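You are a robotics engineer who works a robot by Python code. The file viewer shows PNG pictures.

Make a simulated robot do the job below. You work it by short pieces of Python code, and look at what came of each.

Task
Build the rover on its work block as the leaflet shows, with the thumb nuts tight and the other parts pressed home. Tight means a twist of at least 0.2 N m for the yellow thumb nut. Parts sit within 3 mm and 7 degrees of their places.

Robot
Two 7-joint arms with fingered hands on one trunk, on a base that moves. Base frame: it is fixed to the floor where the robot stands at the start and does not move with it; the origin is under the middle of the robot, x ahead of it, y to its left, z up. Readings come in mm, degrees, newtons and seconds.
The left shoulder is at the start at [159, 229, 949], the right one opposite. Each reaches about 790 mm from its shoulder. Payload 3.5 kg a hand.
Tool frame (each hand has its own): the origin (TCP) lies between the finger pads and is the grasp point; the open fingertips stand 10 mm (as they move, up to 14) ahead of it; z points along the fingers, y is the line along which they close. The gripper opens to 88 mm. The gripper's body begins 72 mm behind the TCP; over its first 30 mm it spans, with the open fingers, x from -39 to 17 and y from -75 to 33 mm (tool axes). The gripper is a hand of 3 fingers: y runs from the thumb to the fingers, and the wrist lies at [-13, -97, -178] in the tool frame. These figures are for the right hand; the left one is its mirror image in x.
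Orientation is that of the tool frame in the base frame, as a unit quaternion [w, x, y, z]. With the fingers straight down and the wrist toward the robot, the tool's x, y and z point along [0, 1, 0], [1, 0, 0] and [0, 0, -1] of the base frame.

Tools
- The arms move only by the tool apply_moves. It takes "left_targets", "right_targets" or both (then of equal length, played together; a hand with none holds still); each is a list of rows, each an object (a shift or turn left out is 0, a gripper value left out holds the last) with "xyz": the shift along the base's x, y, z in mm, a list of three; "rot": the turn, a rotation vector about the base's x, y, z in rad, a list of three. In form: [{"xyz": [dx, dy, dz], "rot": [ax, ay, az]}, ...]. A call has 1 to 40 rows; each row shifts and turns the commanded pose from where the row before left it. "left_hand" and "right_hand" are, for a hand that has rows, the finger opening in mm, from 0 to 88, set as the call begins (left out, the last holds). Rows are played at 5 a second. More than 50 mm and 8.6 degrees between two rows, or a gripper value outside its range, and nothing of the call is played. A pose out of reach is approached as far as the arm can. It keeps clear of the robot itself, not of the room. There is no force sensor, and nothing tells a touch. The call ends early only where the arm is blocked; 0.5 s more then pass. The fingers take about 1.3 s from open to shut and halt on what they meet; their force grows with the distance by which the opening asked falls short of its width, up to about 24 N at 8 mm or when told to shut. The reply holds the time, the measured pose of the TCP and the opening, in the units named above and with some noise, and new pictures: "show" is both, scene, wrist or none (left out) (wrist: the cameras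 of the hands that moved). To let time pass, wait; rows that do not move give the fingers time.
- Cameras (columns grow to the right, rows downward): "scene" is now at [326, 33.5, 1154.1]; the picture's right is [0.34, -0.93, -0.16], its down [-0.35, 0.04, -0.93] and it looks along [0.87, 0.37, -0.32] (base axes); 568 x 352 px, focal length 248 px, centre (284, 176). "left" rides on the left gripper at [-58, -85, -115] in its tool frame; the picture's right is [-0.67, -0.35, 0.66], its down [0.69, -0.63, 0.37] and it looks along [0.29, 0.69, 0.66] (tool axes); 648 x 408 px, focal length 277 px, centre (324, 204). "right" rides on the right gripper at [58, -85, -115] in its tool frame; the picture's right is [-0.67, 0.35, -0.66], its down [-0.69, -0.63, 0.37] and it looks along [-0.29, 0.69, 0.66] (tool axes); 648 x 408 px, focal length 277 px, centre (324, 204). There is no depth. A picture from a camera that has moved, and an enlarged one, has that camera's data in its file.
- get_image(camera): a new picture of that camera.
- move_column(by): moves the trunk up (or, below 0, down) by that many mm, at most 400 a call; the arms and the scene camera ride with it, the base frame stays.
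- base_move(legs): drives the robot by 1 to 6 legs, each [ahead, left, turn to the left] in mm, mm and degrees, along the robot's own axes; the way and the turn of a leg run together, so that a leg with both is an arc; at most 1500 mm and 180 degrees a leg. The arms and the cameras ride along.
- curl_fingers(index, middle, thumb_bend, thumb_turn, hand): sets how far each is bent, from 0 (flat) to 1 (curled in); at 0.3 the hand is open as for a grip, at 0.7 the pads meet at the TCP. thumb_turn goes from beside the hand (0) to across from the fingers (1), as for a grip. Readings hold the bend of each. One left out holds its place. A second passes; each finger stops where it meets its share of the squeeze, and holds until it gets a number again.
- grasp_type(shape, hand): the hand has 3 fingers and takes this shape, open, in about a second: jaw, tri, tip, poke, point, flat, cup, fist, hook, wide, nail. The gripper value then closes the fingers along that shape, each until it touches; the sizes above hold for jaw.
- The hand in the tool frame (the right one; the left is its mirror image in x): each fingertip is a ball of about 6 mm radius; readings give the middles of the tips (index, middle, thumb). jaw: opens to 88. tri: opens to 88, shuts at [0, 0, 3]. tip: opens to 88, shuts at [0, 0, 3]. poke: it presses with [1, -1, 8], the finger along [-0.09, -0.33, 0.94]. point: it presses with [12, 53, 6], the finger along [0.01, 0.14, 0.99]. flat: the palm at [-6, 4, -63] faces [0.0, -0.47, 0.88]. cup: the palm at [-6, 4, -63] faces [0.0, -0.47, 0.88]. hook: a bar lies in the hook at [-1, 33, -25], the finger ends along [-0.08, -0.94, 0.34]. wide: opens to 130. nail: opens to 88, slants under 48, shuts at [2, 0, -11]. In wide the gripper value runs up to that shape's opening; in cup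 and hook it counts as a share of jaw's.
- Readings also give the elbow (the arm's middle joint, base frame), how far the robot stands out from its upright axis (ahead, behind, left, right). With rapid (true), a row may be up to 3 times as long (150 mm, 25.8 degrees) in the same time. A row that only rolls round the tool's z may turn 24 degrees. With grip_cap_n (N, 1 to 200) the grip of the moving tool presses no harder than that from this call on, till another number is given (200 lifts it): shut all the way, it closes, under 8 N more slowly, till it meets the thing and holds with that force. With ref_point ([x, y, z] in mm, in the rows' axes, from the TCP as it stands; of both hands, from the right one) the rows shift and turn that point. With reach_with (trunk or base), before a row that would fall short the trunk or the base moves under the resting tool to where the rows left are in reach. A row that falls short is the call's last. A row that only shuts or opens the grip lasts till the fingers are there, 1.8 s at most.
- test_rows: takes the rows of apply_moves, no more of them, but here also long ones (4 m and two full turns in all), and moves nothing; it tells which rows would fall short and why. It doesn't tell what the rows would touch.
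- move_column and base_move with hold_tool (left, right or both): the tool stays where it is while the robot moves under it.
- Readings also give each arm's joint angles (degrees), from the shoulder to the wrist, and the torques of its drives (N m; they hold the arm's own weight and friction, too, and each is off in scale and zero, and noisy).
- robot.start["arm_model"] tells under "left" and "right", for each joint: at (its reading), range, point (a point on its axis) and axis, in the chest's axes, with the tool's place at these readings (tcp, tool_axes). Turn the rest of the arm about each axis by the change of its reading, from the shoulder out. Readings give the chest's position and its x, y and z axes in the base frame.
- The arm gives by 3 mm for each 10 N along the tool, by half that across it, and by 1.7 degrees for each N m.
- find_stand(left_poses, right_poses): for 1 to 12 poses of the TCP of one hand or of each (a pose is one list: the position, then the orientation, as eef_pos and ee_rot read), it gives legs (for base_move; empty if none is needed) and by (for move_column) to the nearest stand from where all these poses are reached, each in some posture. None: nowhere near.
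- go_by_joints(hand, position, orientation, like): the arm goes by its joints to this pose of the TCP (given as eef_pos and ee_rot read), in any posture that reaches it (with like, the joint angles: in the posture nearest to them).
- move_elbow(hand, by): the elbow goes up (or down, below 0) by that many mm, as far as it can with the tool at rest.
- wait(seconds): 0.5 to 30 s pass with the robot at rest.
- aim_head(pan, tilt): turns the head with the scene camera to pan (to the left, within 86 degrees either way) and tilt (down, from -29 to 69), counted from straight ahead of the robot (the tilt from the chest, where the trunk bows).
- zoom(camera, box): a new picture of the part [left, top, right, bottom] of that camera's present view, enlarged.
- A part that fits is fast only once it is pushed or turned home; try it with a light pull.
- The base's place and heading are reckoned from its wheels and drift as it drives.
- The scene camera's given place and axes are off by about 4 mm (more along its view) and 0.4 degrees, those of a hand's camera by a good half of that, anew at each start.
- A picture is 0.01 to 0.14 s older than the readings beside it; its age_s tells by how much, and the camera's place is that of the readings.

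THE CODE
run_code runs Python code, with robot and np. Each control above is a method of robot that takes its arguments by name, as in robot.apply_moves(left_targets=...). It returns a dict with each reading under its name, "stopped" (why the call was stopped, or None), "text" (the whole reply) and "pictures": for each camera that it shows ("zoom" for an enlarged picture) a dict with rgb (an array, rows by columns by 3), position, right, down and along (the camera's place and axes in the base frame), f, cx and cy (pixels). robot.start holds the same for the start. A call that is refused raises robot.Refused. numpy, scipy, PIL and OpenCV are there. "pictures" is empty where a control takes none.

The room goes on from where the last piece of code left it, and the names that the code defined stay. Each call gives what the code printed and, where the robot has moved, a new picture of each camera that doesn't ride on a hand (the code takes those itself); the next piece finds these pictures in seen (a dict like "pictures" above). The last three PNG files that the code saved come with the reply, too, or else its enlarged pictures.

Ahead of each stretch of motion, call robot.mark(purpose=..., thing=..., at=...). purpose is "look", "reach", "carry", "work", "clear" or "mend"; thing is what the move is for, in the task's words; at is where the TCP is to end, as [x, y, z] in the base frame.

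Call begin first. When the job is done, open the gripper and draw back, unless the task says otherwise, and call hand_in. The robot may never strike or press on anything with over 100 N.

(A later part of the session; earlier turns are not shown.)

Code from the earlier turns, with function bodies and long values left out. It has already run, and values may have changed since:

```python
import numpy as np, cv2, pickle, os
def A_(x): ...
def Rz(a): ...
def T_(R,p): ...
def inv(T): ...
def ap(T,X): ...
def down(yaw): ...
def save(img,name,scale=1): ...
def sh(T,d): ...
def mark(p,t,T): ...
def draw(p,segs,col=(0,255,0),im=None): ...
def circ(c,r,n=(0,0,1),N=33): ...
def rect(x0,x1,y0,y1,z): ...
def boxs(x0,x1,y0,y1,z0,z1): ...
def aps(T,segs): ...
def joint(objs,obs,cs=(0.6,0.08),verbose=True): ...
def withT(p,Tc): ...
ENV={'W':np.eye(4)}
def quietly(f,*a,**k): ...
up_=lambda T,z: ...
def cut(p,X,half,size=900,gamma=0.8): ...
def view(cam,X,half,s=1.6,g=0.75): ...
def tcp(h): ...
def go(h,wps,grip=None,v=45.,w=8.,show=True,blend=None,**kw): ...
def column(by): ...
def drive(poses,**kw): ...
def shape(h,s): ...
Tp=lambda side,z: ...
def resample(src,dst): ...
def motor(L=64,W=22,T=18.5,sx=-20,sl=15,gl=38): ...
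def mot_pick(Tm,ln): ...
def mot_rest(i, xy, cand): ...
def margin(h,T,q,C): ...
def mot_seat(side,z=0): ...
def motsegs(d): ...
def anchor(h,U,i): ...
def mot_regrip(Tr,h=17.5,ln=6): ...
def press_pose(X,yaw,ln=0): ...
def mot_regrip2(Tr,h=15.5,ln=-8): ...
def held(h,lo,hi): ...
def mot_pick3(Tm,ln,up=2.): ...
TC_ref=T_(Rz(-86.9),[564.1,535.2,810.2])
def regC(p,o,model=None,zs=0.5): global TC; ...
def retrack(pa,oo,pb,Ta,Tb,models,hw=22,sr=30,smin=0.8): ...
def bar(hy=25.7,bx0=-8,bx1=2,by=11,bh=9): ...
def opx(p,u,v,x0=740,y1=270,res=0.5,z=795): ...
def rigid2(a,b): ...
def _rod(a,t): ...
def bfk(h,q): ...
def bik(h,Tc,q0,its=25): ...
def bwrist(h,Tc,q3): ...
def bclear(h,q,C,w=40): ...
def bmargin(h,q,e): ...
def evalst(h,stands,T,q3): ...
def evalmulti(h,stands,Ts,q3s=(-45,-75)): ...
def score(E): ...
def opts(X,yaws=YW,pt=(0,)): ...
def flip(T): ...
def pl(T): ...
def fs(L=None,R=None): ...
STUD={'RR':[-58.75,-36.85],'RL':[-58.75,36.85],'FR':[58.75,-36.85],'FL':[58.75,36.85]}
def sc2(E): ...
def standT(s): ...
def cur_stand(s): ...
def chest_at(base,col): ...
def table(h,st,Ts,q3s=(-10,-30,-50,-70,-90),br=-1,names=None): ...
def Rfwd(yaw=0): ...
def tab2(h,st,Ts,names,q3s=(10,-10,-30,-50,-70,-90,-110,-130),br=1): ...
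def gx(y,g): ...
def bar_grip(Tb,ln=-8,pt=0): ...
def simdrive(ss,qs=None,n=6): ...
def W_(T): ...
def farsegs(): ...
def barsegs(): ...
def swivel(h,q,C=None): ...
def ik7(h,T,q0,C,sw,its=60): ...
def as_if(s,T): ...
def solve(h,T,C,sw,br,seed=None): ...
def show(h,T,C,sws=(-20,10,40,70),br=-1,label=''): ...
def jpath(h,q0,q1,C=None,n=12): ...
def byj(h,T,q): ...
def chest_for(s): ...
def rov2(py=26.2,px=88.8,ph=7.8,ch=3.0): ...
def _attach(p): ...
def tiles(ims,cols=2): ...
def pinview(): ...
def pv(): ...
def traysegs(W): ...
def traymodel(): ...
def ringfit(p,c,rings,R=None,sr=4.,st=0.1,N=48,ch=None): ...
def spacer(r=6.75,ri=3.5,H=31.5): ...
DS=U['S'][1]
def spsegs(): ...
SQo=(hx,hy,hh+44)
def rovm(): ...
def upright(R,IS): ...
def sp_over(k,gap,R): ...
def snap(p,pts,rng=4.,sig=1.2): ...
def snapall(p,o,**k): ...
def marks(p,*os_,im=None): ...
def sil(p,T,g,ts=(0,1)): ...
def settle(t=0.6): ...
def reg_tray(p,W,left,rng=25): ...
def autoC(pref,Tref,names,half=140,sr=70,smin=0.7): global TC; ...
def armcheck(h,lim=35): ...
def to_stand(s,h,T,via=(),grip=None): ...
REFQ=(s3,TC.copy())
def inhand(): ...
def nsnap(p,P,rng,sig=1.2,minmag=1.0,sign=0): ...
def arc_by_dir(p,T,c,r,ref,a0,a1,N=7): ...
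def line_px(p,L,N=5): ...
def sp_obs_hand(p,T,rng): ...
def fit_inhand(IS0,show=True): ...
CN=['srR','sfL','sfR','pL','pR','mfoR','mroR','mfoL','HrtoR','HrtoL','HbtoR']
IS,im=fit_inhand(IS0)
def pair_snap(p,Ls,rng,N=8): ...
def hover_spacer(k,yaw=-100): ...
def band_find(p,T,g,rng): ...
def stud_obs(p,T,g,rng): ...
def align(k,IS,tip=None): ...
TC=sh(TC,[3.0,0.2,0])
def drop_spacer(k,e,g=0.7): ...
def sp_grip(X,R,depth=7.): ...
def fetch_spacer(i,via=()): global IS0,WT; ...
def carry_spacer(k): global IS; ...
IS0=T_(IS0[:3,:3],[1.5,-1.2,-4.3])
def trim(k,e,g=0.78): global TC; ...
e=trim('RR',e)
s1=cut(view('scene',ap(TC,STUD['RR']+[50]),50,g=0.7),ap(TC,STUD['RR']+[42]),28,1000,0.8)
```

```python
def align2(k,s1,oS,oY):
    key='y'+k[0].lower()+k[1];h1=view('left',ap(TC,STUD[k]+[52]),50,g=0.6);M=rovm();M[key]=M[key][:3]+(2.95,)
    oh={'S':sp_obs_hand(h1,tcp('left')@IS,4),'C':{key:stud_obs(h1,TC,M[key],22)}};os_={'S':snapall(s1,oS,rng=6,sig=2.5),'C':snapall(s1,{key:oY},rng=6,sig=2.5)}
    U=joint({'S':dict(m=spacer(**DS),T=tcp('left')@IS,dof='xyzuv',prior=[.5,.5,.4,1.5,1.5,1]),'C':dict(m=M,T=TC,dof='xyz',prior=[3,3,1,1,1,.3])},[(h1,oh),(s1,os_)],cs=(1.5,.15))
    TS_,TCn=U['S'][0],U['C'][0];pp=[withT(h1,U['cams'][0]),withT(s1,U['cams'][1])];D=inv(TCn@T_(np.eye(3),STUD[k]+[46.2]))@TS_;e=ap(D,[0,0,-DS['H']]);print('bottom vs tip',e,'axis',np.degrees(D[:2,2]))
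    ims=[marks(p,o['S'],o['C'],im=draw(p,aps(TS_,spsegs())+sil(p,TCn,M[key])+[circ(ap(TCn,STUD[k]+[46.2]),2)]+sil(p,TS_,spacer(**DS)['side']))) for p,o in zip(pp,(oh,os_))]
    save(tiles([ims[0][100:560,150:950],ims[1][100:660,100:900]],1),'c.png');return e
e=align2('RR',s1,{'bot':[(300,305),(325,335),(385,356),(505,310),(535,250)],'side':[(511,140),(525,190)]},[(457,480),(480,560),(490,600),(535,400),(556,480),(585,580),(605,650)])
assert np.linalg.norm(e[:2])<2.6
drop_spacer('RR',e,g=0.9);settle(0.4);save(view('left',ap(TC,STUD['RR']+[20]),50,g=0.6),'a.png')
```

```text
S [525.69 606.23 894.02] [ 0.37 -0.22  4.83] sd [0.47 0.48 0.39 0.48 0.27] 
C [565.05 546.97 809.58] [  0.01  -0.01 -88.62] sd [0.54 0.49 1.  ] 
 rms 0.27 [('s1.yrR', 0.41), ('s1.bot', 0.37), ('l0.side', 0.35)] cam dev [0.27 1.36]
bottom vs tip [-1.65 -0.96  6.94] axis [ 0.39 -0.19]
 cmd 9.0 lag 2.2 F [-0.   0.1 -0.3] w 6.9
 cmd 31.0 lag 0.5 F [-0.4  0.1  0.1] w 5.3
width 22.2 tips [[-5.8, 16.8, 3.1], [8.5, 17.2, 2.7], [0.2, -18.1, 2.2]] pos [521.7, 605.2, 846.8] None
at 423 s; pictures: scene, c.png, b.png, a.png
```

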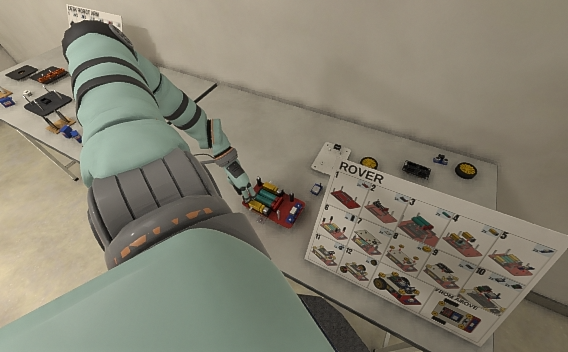

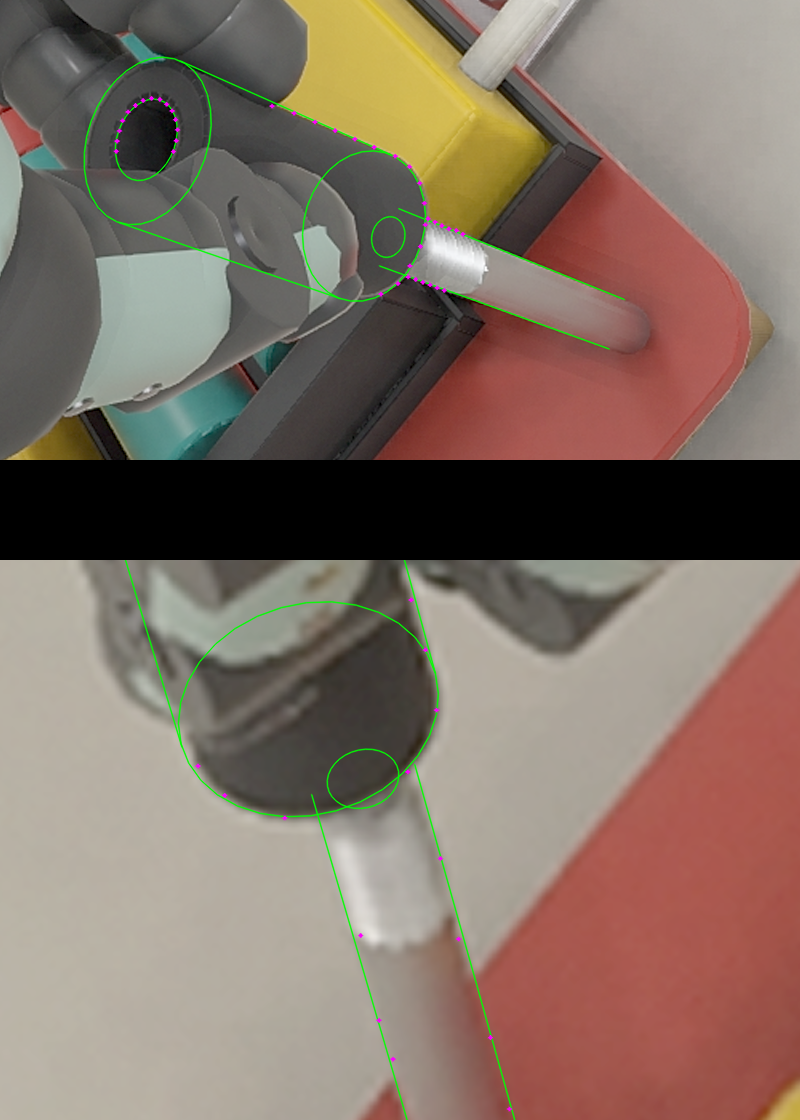

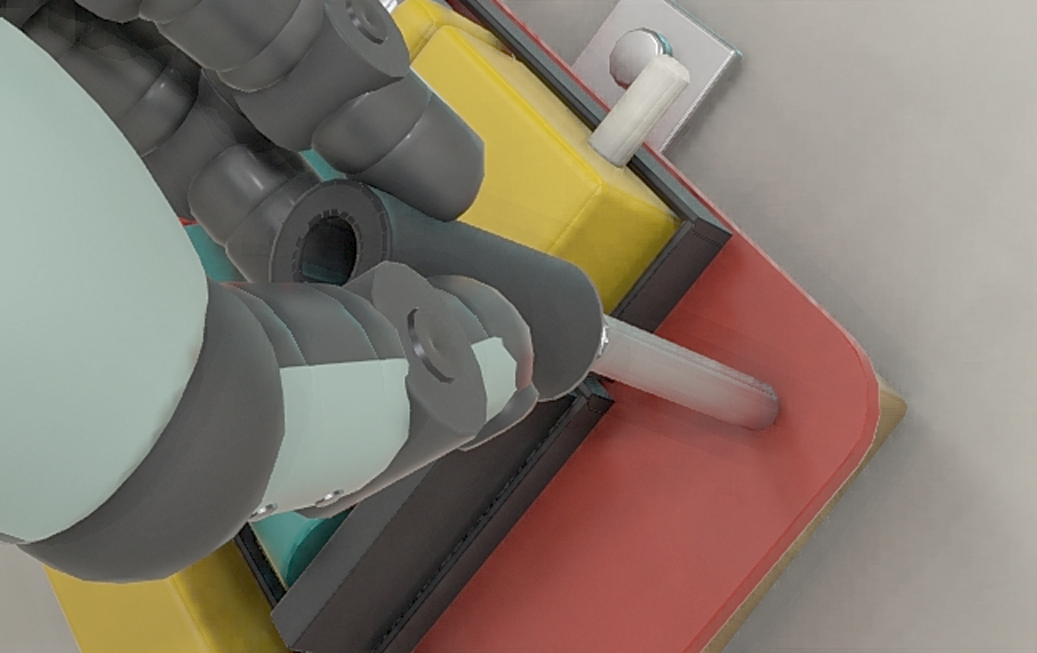

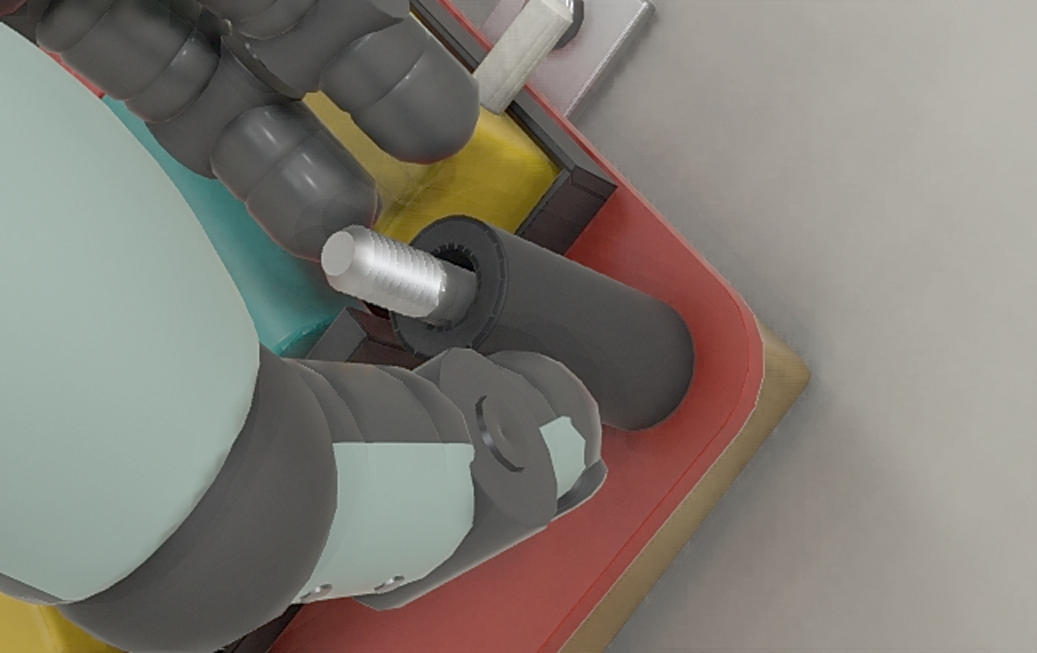

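```python
T0_=tcp('left');fetch_spacer(3,via=[(up_(T0_,20),14),up_(T0_,55)])
```

```text
left at [764.  575.9 918.8] e [ 0.6  1.6 -0.4] [-0.1  0.2 -0.5] w 28.0 q [ 27.  91. -55.  75. -48.  49.  90.] elb [ 474.  689. 1239.] t 425.4
left leaf/wall/table [134. 149. 169.] tcp path [[761.0, 578.0], [845.0, 327.0], [827.0, 62.0]] z 920.0
right leaf/wall/table [262. 533. 541.] tcp path [[492.0, -106.0], [335.0, -203.0], [154.0, -232.0]] z 1292.0
gaps [237, 237, 237, 238, 238, 239, 240]
t 427.7 base [171.5, 234.4, -67.7] chest [167.0, 244.8, 1242.3] trunk [-318.0, 137.0] stopped None []
took 2.3000000000000114 stands out [487.0, 263.0, 667.0, 536.0]
tray shift [2.  5.6 0. ] score 0.93 spread 2.2
spacer [843.8  38.7 818.9] [-0.3 -0.2  0. ] 8.6
left at [843.   38.9 834.6] e [ 0.4 -1.1 -0.7] [0.1 0.2 0.1] w 28.0 q [ 31.  74. -57.  54. -51.  52.  81.] elb [ 697.  294. 1165.] t 429.4
 sw 22 clear [ 70. 169.  84.]
again [-1.3 -0.6  0. ] 11.8
at grip [ 1.6 -0.2  0. ] 12.4 in tool [ 2.48 -0.2  -4.3 ]
width 4.7 tips [[-4.9, 5.3, 4.1], [10.3, 6.1, 2.0], [0.0, -12.5, 2.1]] pos [841.1, 37.2, 815.2] None
at 432 s; pictures: scene, a.png
```

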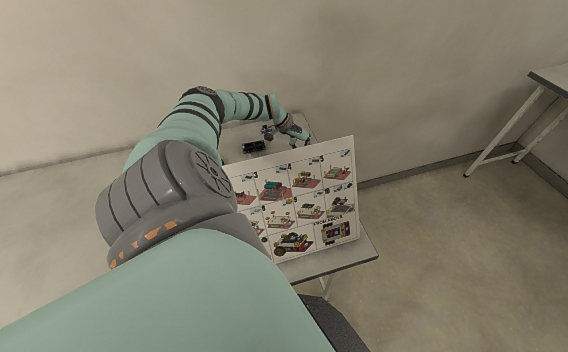

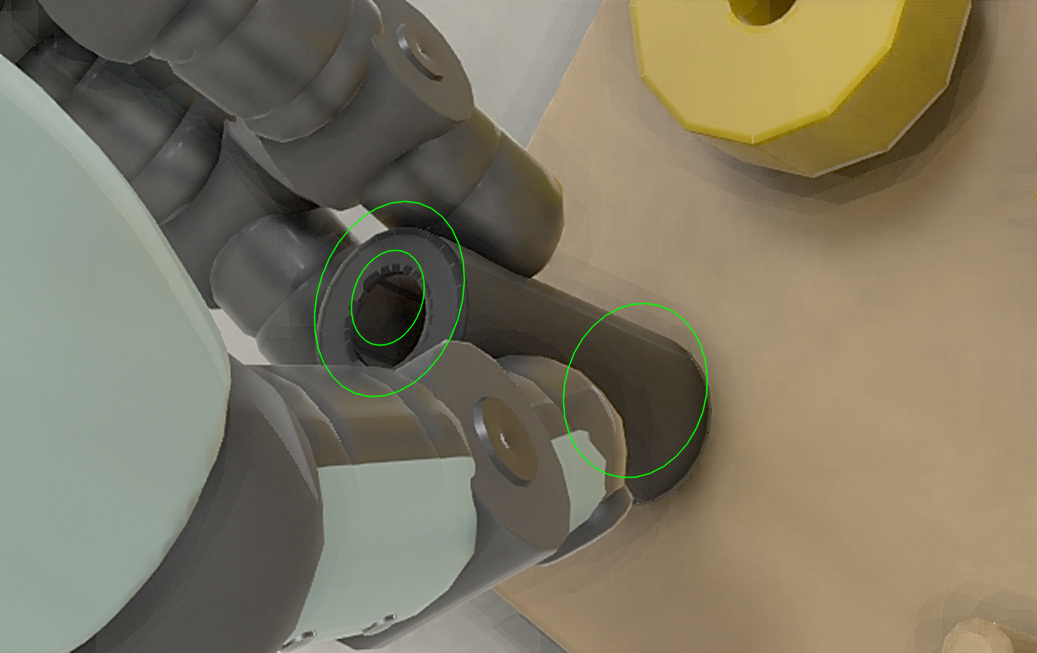

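```python
IS0=T_(IS0[:3,:3],[2,-3,-4.3]);e=carry_spacer('FR')
s1=cut(view('scene',ap(TC,STUD['FR']+[50]),50,g=0.7),ap(TC,STUD['FR']+[45]),28,1000,0.8);save(s1,'c.png')
```

```text
left at [808.1  72.9 929.6] e [-0.3 -0.3 -0. ] [-0.1  0.1  0.2] w 4.6 q [ 29.  91. -55.  74. -51.  63.  72.] elb [ 703.  343. 1241.] t 434.6
 sw 27 clear [133. 177. 179.]
t 437.1 base [172.4, 237.5, -23.2] chest [161.0, 239.3, 1243.1] trunk [-318.0, 137.0] stopped None []
took 2.5 stands out [487.0, 258.0, 670.0, 536.0]
C [560.76 549.32 809.6 ] [  0.    -0.   -88.47] sd [0.78 0.82 0.48 0.1  0.1  0.18] 
 rms 0.19 [('s0.sfL', 0.51), ('s0.HrtoL', 0.2), ('s0.pL', 0.17)] cam dev [0.]
10 points
S [741.86 566.06 934.19] [ 1.94 -0.93 26.56] sd [0.14 0.35 0.37 0.3  0.18] 
 rms 0.16 [('l0.bot', 0.18), ('l0.side', 0.16), ('l0.in', 0.12)] cam dev [0.]
in hand offset [ 0.11 -1.94 -0.01] rot [ 2.18 -1.   -0.  ]
left at [522.7 488.8 894.9] e [-0.9 -0.6 -0.2] [-0.2 -0.1  0.1] w 4.7 q [  7. 106. -57. 120. -36.  33.  58.] elb [ 429.  707. 1303.] t 439.6
 sw 48 clear [ 53. 455. 142.]
S [525.31 489.8  899.23] [ 0.03 -0.9   4.83] sd [0.45 0.48 0.39 0.5  0.35] 
C [563.03 549.97 809.59] [  0.    -0.   -88.47] sd [0.54 0.49 1.  ] 
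 rms 0.43 [('s1.bot', 0.71), ('l0.bot', 0.52), ('l0.side', 0.47)] cam dev [1.38 0.23]
bottom vs tip [ 0.35 -1.96 12.13] axis [ 0.08 -0.89]
at 440 s; pictures: scene, b.png, a.png, c.png
```

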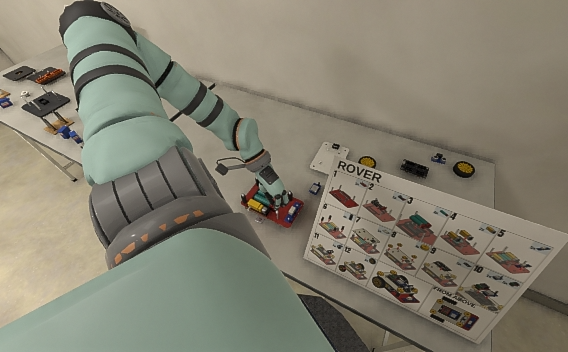

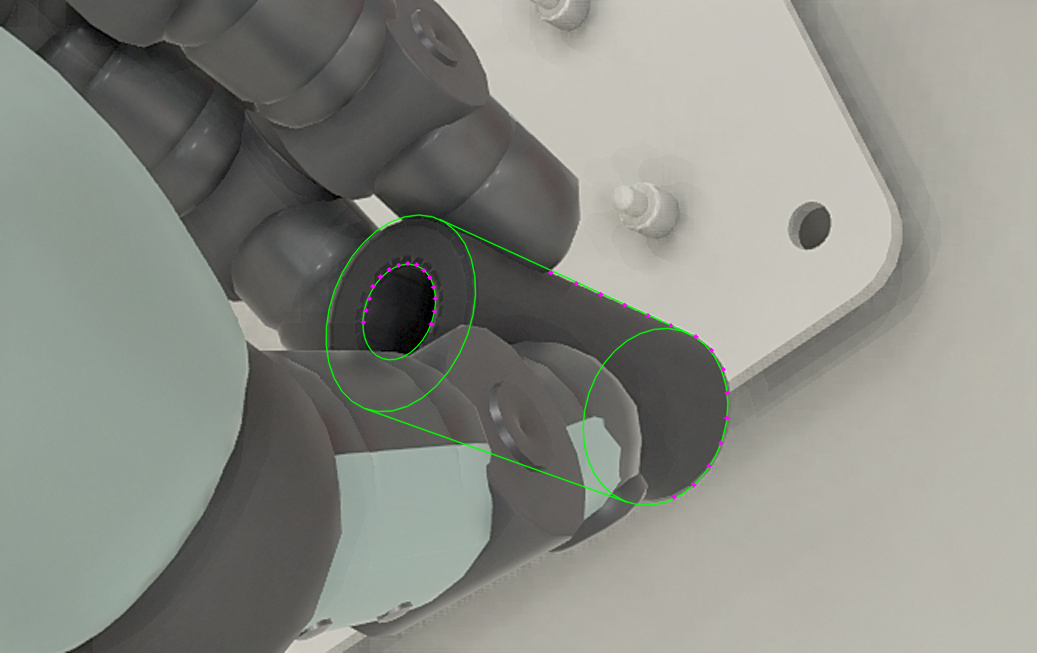

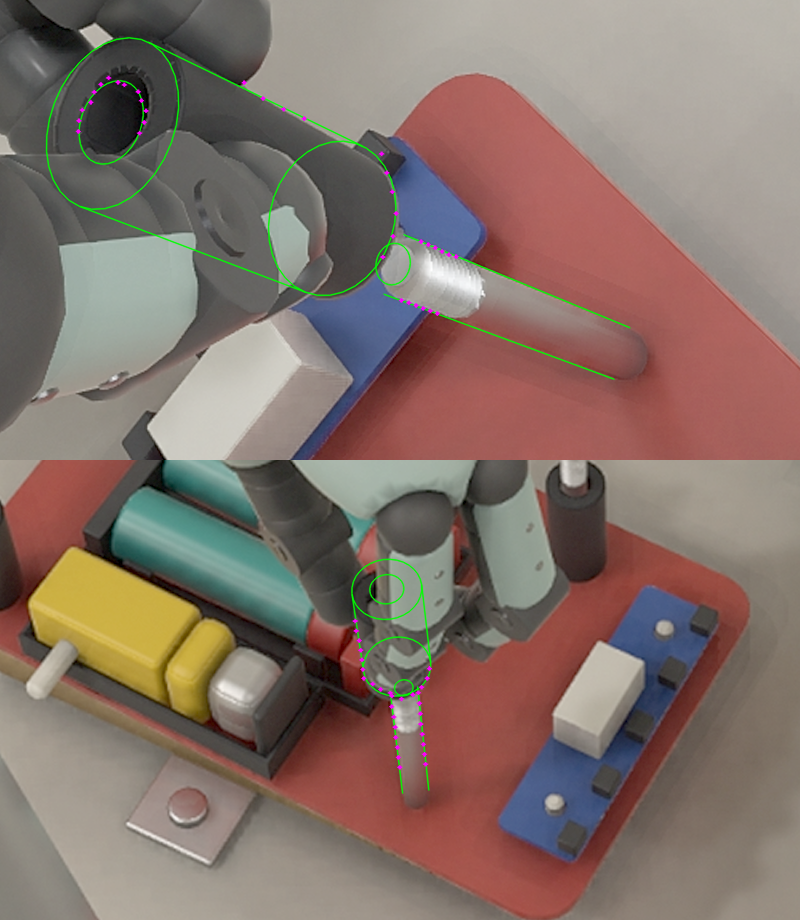

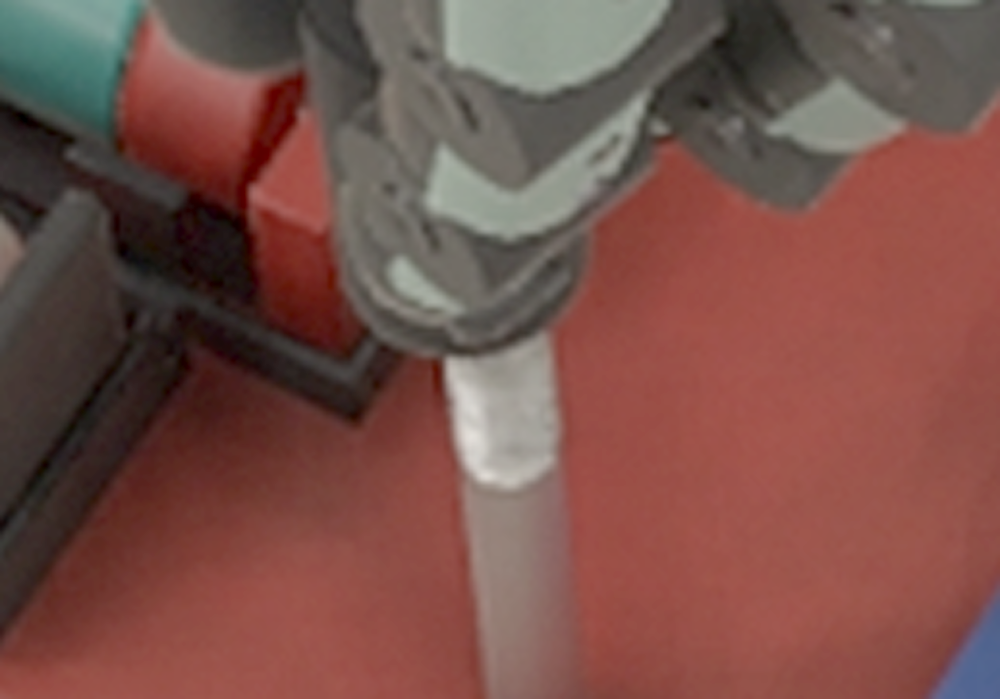

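```python
IS,im=fit_inhand(IS);save(im,'b.png')
e=align2('FR',s1,{'bot':[(347,292),(372,330),(410,352),(530,337),(562,312),(582,275)],'side':[(587,250)]},[(450,400),(455,440),(464,510),(475,600),(557,390),(562,440),(568,520),(576,600)])
```

```text
S [524.66 489.29 898.91] [ 1.98 -3.35  4.77] sd [0.14 0.38 0.37 0.34 0.18] 
 rms 0.18 [('l0.bot', 0.25), ('l0.side', 0.15), ('l0.in', 0.12)] cam dev [0.]
in hand offset [-0.85 -0.25 -0.2 ] rot [ 1.98 -3.34  0.  ]
S [524.58 489.24 898.82] [ 2.48 -3.25  4.77] sd [0.47 0.47 0.4  0.55 0.26] 
C [563.13 549.82 809.59] [  0.    -0.   -88.47] sd [0.54 0.5  1.  ] 
 rms 0.17 [('s1.bot', 0.24), ('l0.bot', 0.22), ('s1.side', 0.16)] cam dev [0.96 0.72]
bottom vs tip [-0.68 -1.61 11.79] axis [ 2.66 -3.1 ]
at 440 s; pictures: b.png, c.png
```

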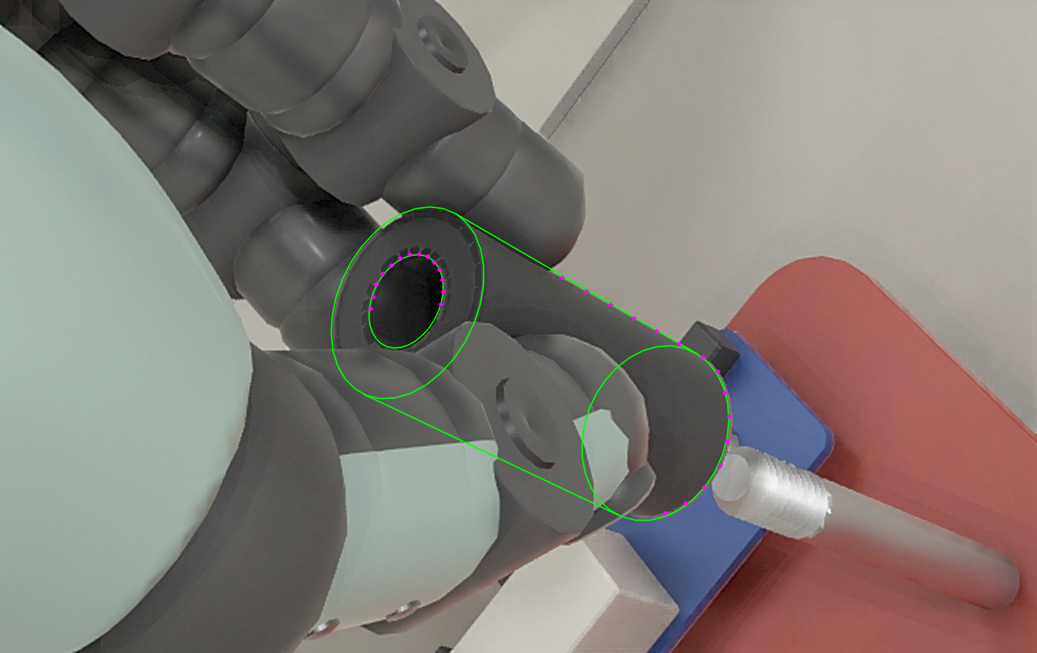

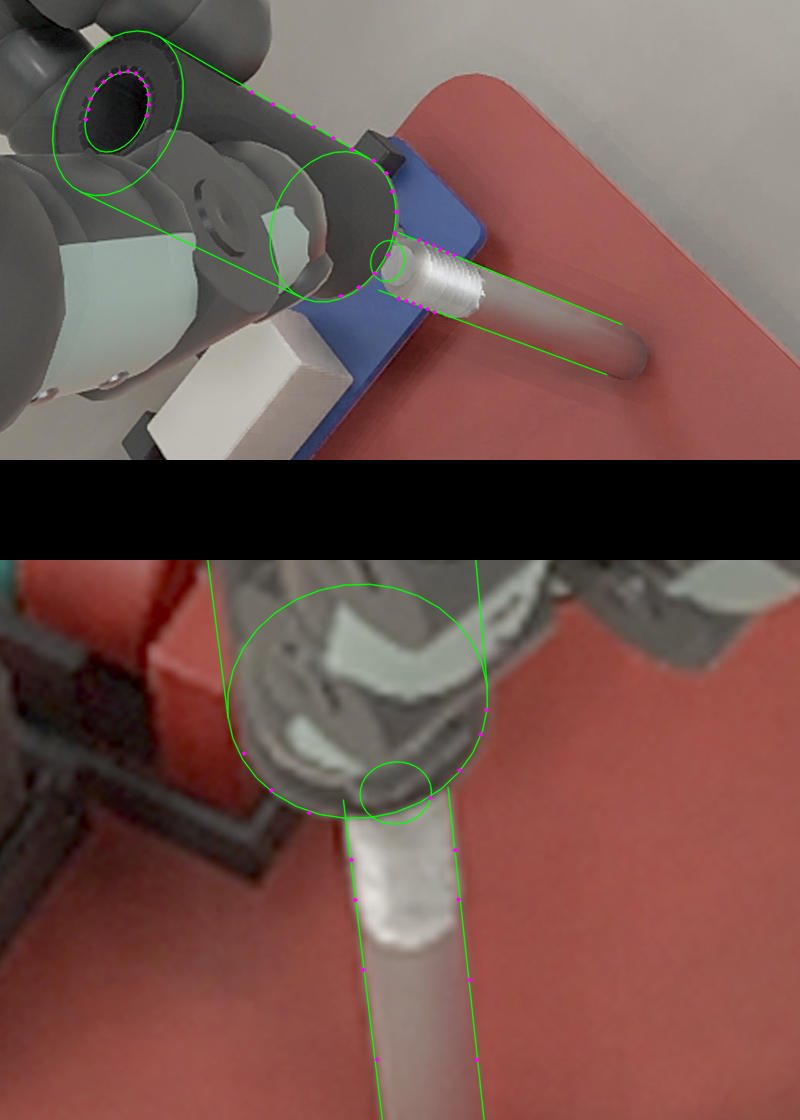

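```python
T0_=tcp('left');Pb=ap(T0_@IS,[0,0,-DS['H']]);Rq=upright(T0_[:3,:3],IS);d=-TC[:3,:3]@A_([e[0],e[1],0])*0.85
T1_=T_(Rq,Pb+d-Rq@ap(IS,[0,0,-DS['H']]));TC=sh(TC,d)
go('left',[(up_(T1_,-1),3),(up_(T1_,-5),3)],w=2,show=False);settle();IS,im=fit_inhand(IS)
s1=cut(view('scene',ap(TC,STUD['FR']+[50]),50,g=0.7),ap(TC,STUD['FR']+[45]),28,1000,0.8);save(s1,'c.png');save(im,'b.png')
```

```text
S [527.82 489.79 893.83] [ 0.19 -0.02  4.83] sd [0.12 0.39 0.36 0.33 0.18] 
 rms 0.16 [('l0.bot', 0.21), ('l0.side', 0.15), ('l0.in', 0.12)] cam dev [0.]
in hand offset [ 0.03 -0.2  -0.16] rot [ 0.19 -0.02 -0.  ]
at 441 s; pictures: scene, c.png, b.png
```

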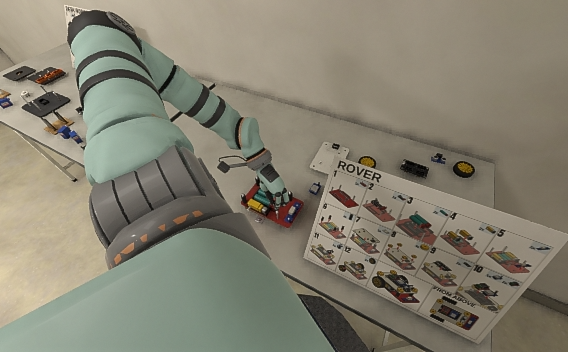

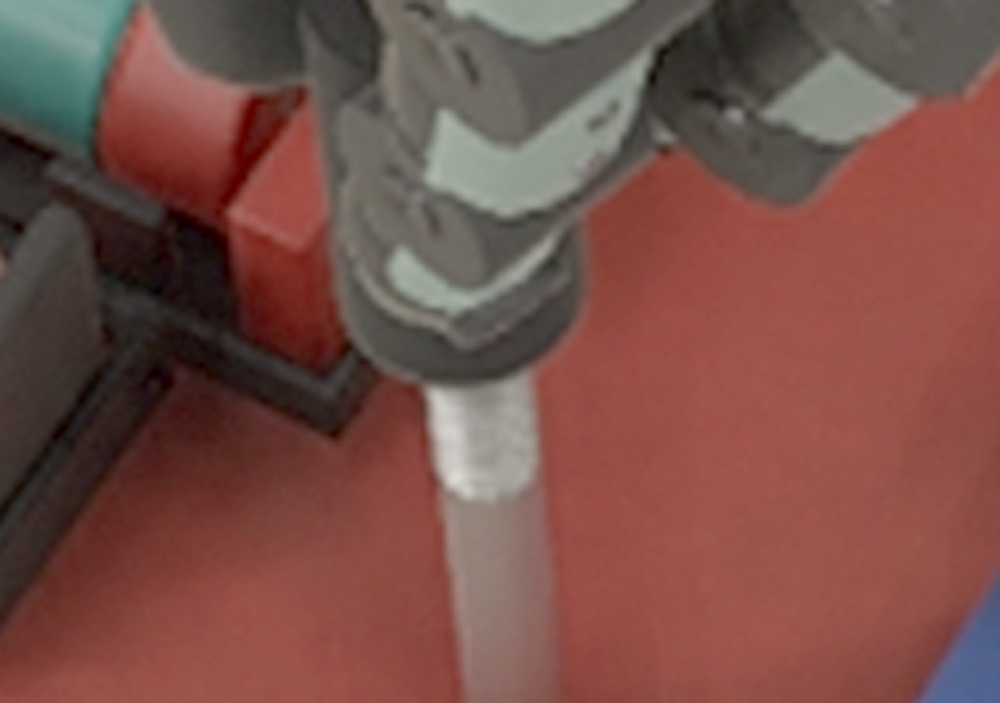

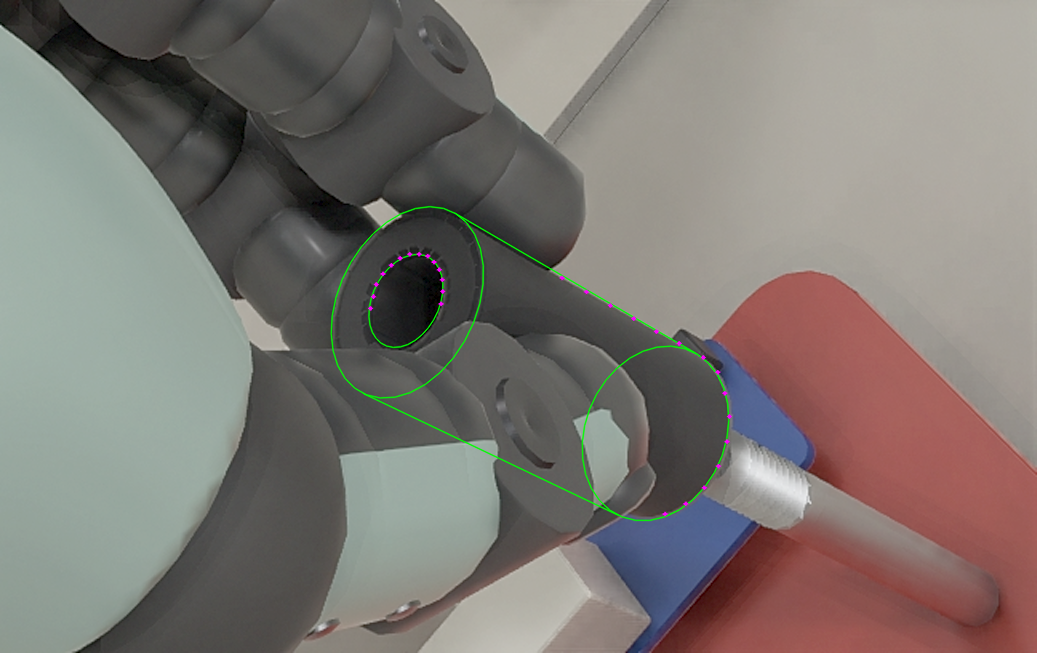

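```python
e=align2('FR',s1,{'bot':[(340,305),(360,345),(400,376),(545,358),(572,325),(585,285)],'side':[(584,240)]},[(430,420),(434,460),(443,520),(455,600),(533,400),(538,460),(545,520),(553,600)])
assert np.linalg.norm(e[:2])<2
drop_spacer('FR',e,g=0.8);settle(0.4);save(view('left',ap(TC,STUD['FR']+[20]),50,g=0.6),'a.png')
```

```text
S [527.79 489.82 893.76] [0.38 0.05 4.83] sd [0.46 0.47 0.39 0.55 0.26] 
C [562.99 548.96 809.59] [  0.    -0.   -88.47] sd [0.53 0.49 1.  ] 
 rms 0.27 [('s1.bot', 0.4), ('l0.in', 0.35), ('s1.side', 0.25)] cam dev [0.4  0.83]
bottom vs tip [-0.77  0.04  6.65] axis [0.38 0.07]
 cmd 9.0 lag 0.2 F [ 0.2 -0.  -0.2] w 4.3
 cmd 31.0 lag -0.4 F [0.4 0.2 0.6] w 4.3
width 21.8 tips [[-4.4, 16.7, 3.6], [10.0, 17.8, 4.3], [1.1, -17.2, 2.1]] pos [526.1, 489.0, 846.2] None
at 446 s; pictures: scene, c.png, b.png, a.png
```

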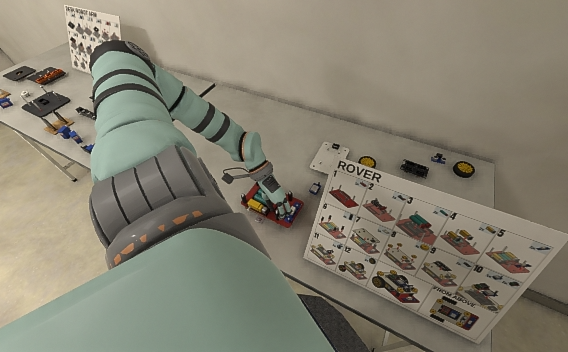

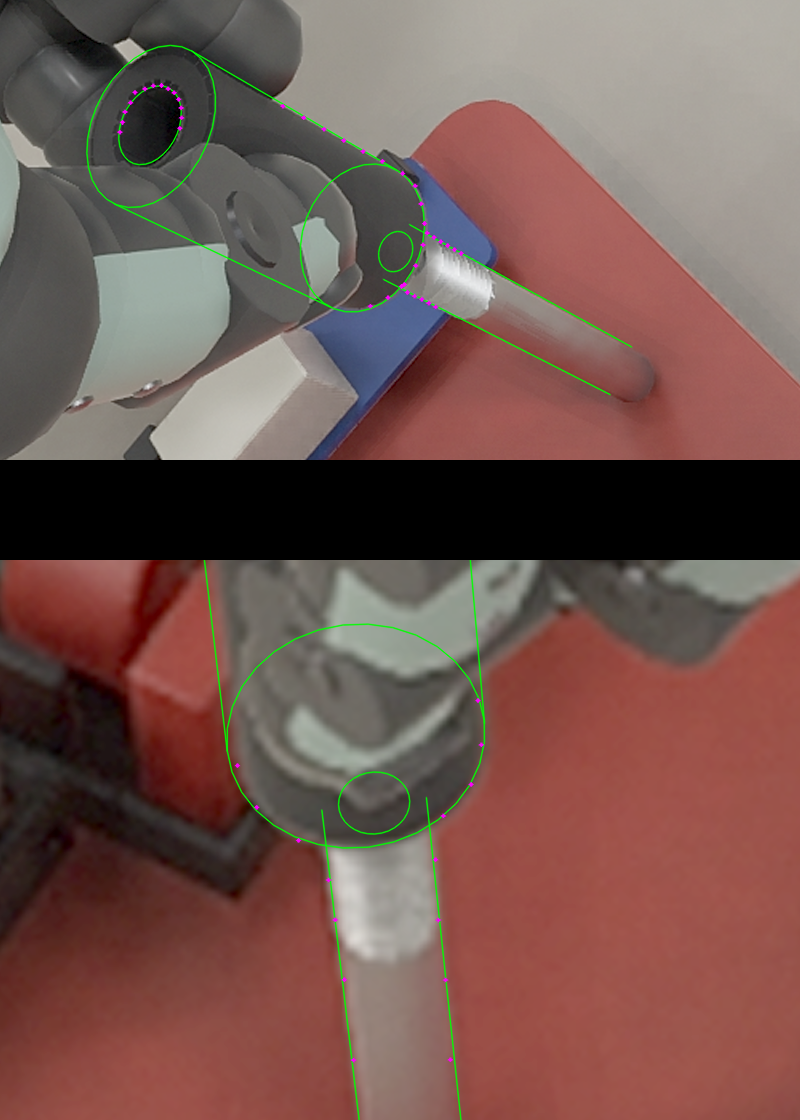

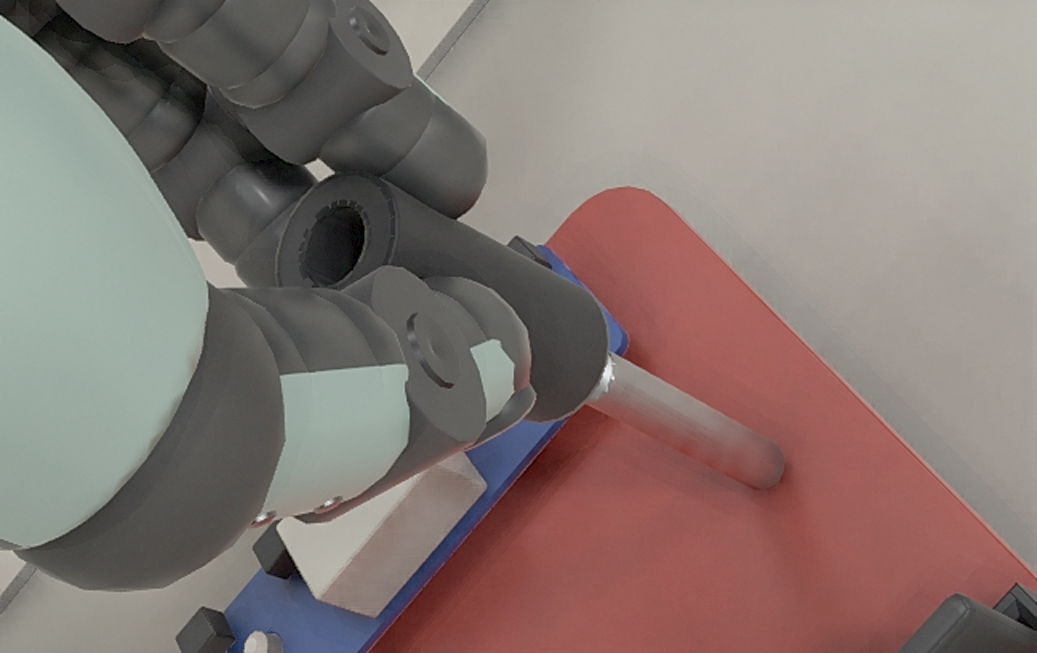

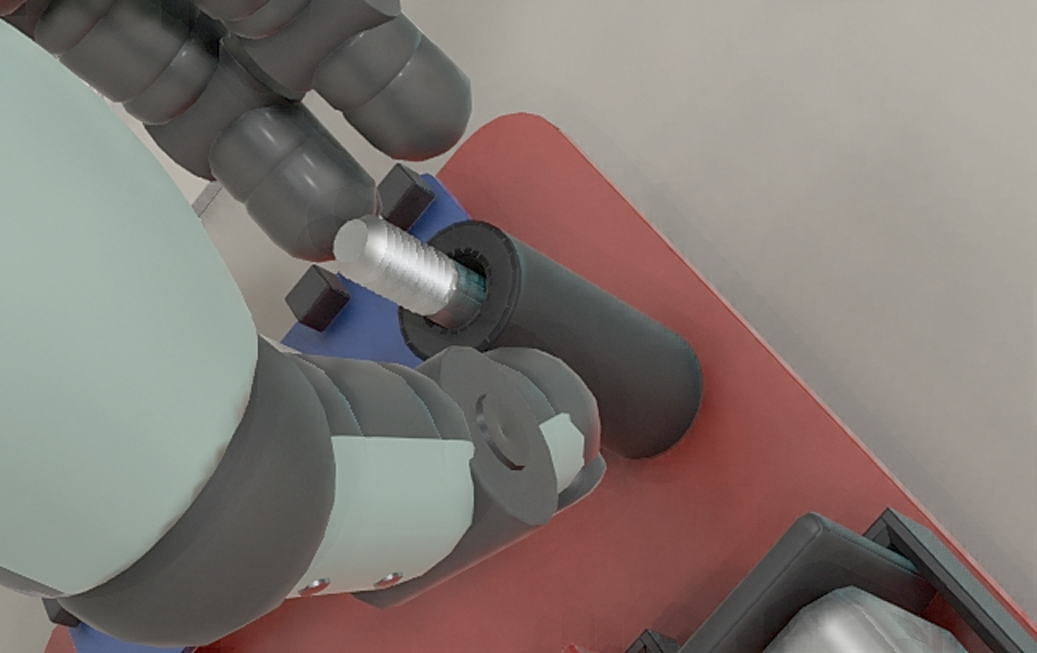

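```python
T0_=tcp('left');Tup=T_(down(-85),T0_[:3,3]+A_([110,70,75]));go('left',[(up_(T0_,20),14),up_(T0_,50),Tup],v=35);settle()
pc=view('scene',TC[:3,3],140);save(pc,'a.png')
dk1=view('scene',W_(A_([835,452,793])),105,g=1.0);save(dk1,'b.png')
dk2=view('left',W_(A_([835,452,793])),110,g=1.0);save(dk2,'c.png')
```

```text
left at [635.7 559.3 920.4] e [ 0.6  1.7 -1.5] [ 0.1 -0.2 -0.4] w 21.7 q [ 12. 105. -53.  98. -34.  48.  61.] elb [ 436.  703. 1296.] t 447.9
at 448 s; pictures: scene, a.png, b.png, c.png
```

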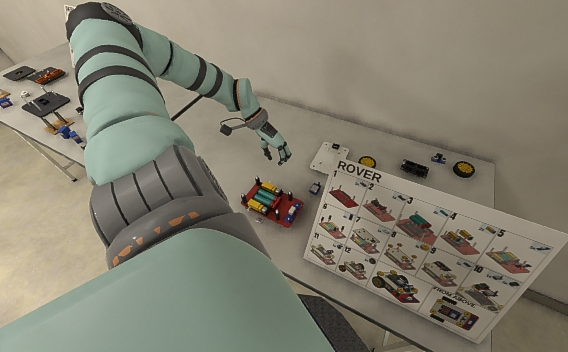

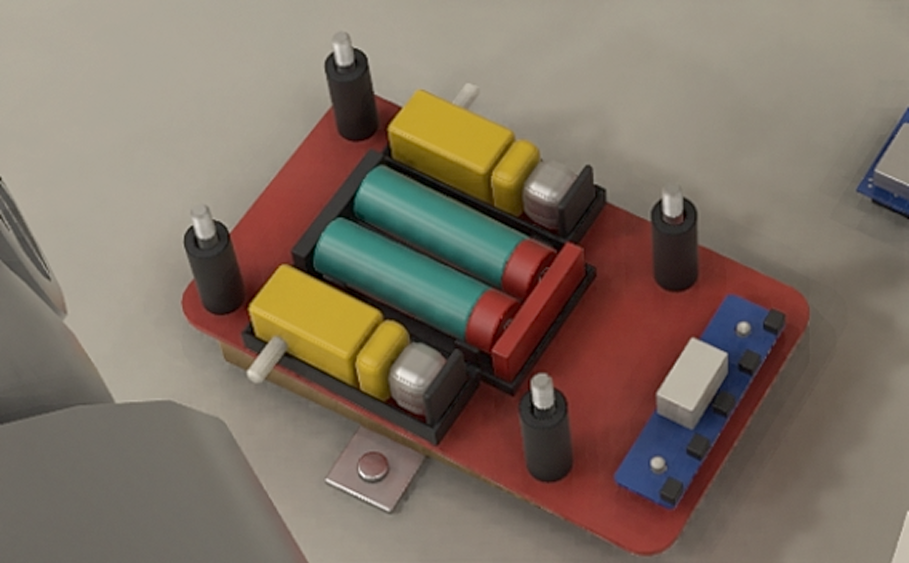

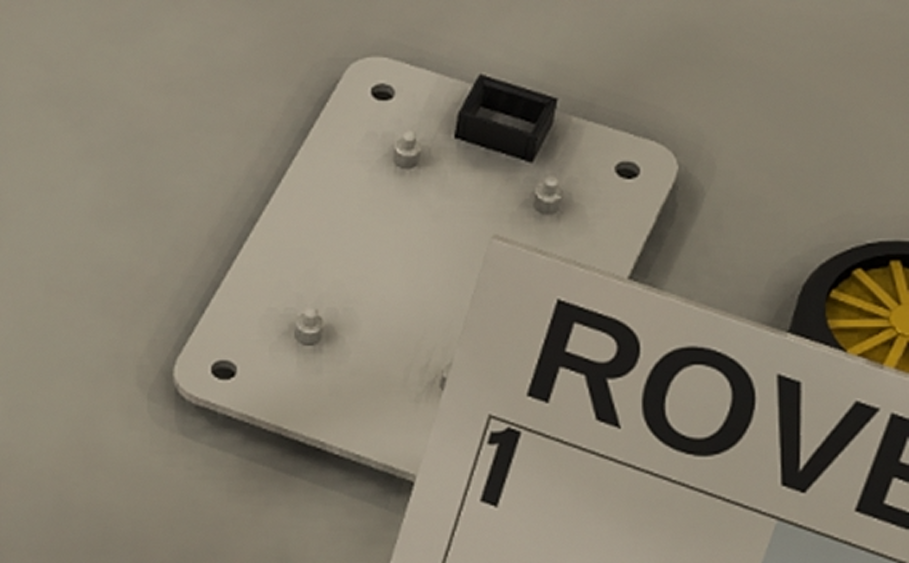

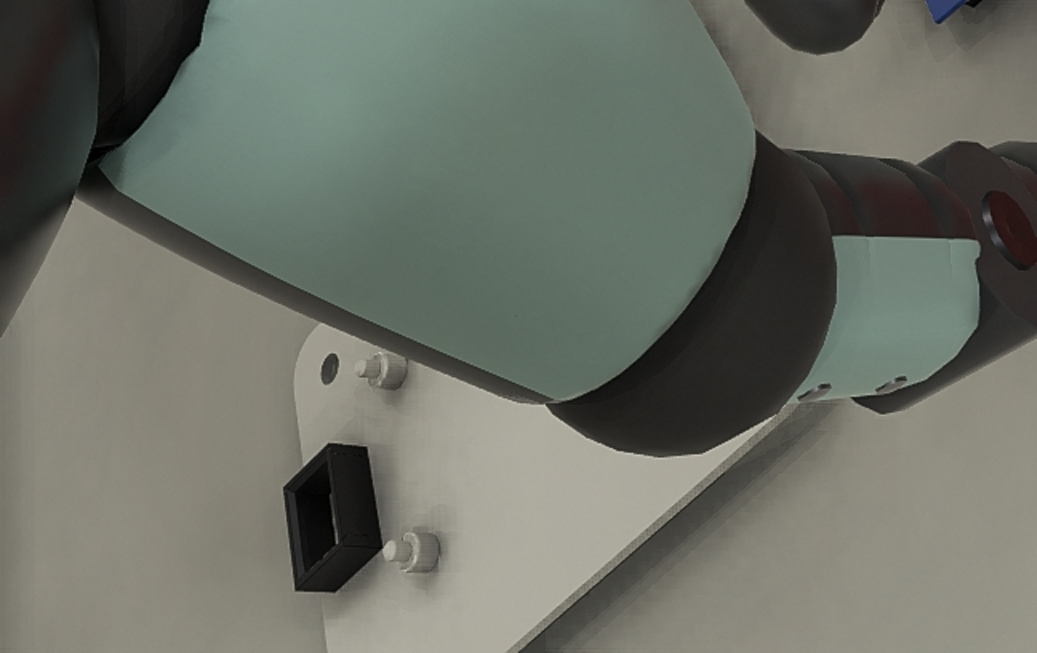

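```python
def deck(xf=71,xr=-71,W=49,t=3,p0=-33,p1=40,py=20.75,ph=11,k0=54,k1=70,ky=12.5,kh=10):
    M={'ef':[[xf,-40,0],[xf,40,0]],'er':[[xr,-40,0],[xr,40,0]],'erb':[[xr,-40,-t],[xr,40,-t]],'efb':[[xf,-40,-t],[xf,40,-t]]}
    for s,k in (('L',1),('R',-1)):
        M['e'+s]=[[-60,k*W,0],[60,k*W,0]];M['e'+s+'b']=[[-60,k*W,-t],[60,k*W,-t]];M['hf'+s]=[58.75,k*36.85,0];M['hr'+s]=[-58.75,k*36.85,0];M['pf'+s]=[p1,k*py,ph];M['pr'+s]=[p0,k*py,ph]
        M['kf'+s]=[k1,k*ky,kh];M['kr'+s]=[k0,k*ky,kh];M['krb'+s]=[k0,k*ky,0];M['kfb'+s]=[k1,k*ky,0]
    return M
DD=dict(xf=71,xr=-71,W=49,t=3,p0=-33,p1=40,py=20.75,ph=11,k0=54,k1=70,ky=12.5,kh=10)
def dksegs():
    d=DD;M=deck(**d);return [rect(d['xr'],d['xf'],-d['W'],d['W'],0),rect(d['xr'],d['xf'],-d['W'],d['W'],-d['t'])]+boxs(d['k0'],d['k1'],-d['ky'],d['ky'],0,d['kh'])+[circ(M[k],3.5) for k in ('hfL','hfR','hrL','hrR')]+[circ(M[k],1.2) for k in ('pfL','pfR','prL','prR')]
od1={'hfL':(383,92),'hfR':(628,170),'hrL':(224,370),'pfL':(408,135),'pfR':(551,181),'prL':(309,313),'kfL':(480,74),'kfR':(557,98),'krL':(458,113),'krR':(537,138),'krbL':(455,137),'krbR':(533,160),
 'eL':snap(dk1,[(325,104),(260,214),(195,327)]),'ef':snap(dk1,[(420,67),(600,124)]),'eR':snap(dk1,[(665,203),(640,256)]),'erb':snap(dk1,[(230,417),(380,468)])}
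od2={'hfR':(329,369),'pfR':(360,368),'pfL':(389,550),'kfL':(295,589),'krL':(343,545),'krR':(328,443),'kfR':(284,488),'krbL':(382,548),'kfbL':(334,592),'krbR':(366,446),'eL':snap(dk2,[(600,567),(700,484)]),'eLb':snap(dk2,[(600,581),(700,498)]),'ef':snap(dk2,[(298,430),(324,620)])}
TD0=T_(Rz(0),W_(A_([835,452,793])))
U=joint({'D':dict(m=deck,T=TD0,dims=DD,dsig=4,prior=[30,30,2,.5,.5,20])},[(dk1,{'D':od1}),(dk2,{'D':od2})],cs=(1.2,.2));TD,DD=U['D']
save(draw(withT(dk1,U['cams'][0]),aps(TD,dksegs())),'a.png');save(draw(withT(dk2,U['cams'][1]),aps(TD,dksegs())),'b.png')
print(inv(ENV['W'])@TD)
```

```text
D [831.15 465.3  792.75] [-0.06 -0.2   4.56] sd [2.35 1.73 1.57 0.27 0.28 0.22] {'xf': 72.61, 'xr': -70.96, 'W': 50.07, 't': 2.96, 'p0': -38.42, 'p1': 36.01, 'py': 21.04, 'ph': 9.95, 'k0': 50.44, 'k1': 67.79, 'ky': 11.66, 'kh': 9.64}
 rms 0.21 [('s0.krbR', 0.49), ('s0.pfL', 0.43), ('s0.prL', 0.31)] cam dev [0.43 0.36]
[[  0.99  -0.11  -0.   836.69]
 [  0.11   0.99   0.   458.61]
 [  0.    -0.     1.   793.35]
 [  0.     0.     0.     1.  ]]
at 448 s; pictures: a.png, b.png
```

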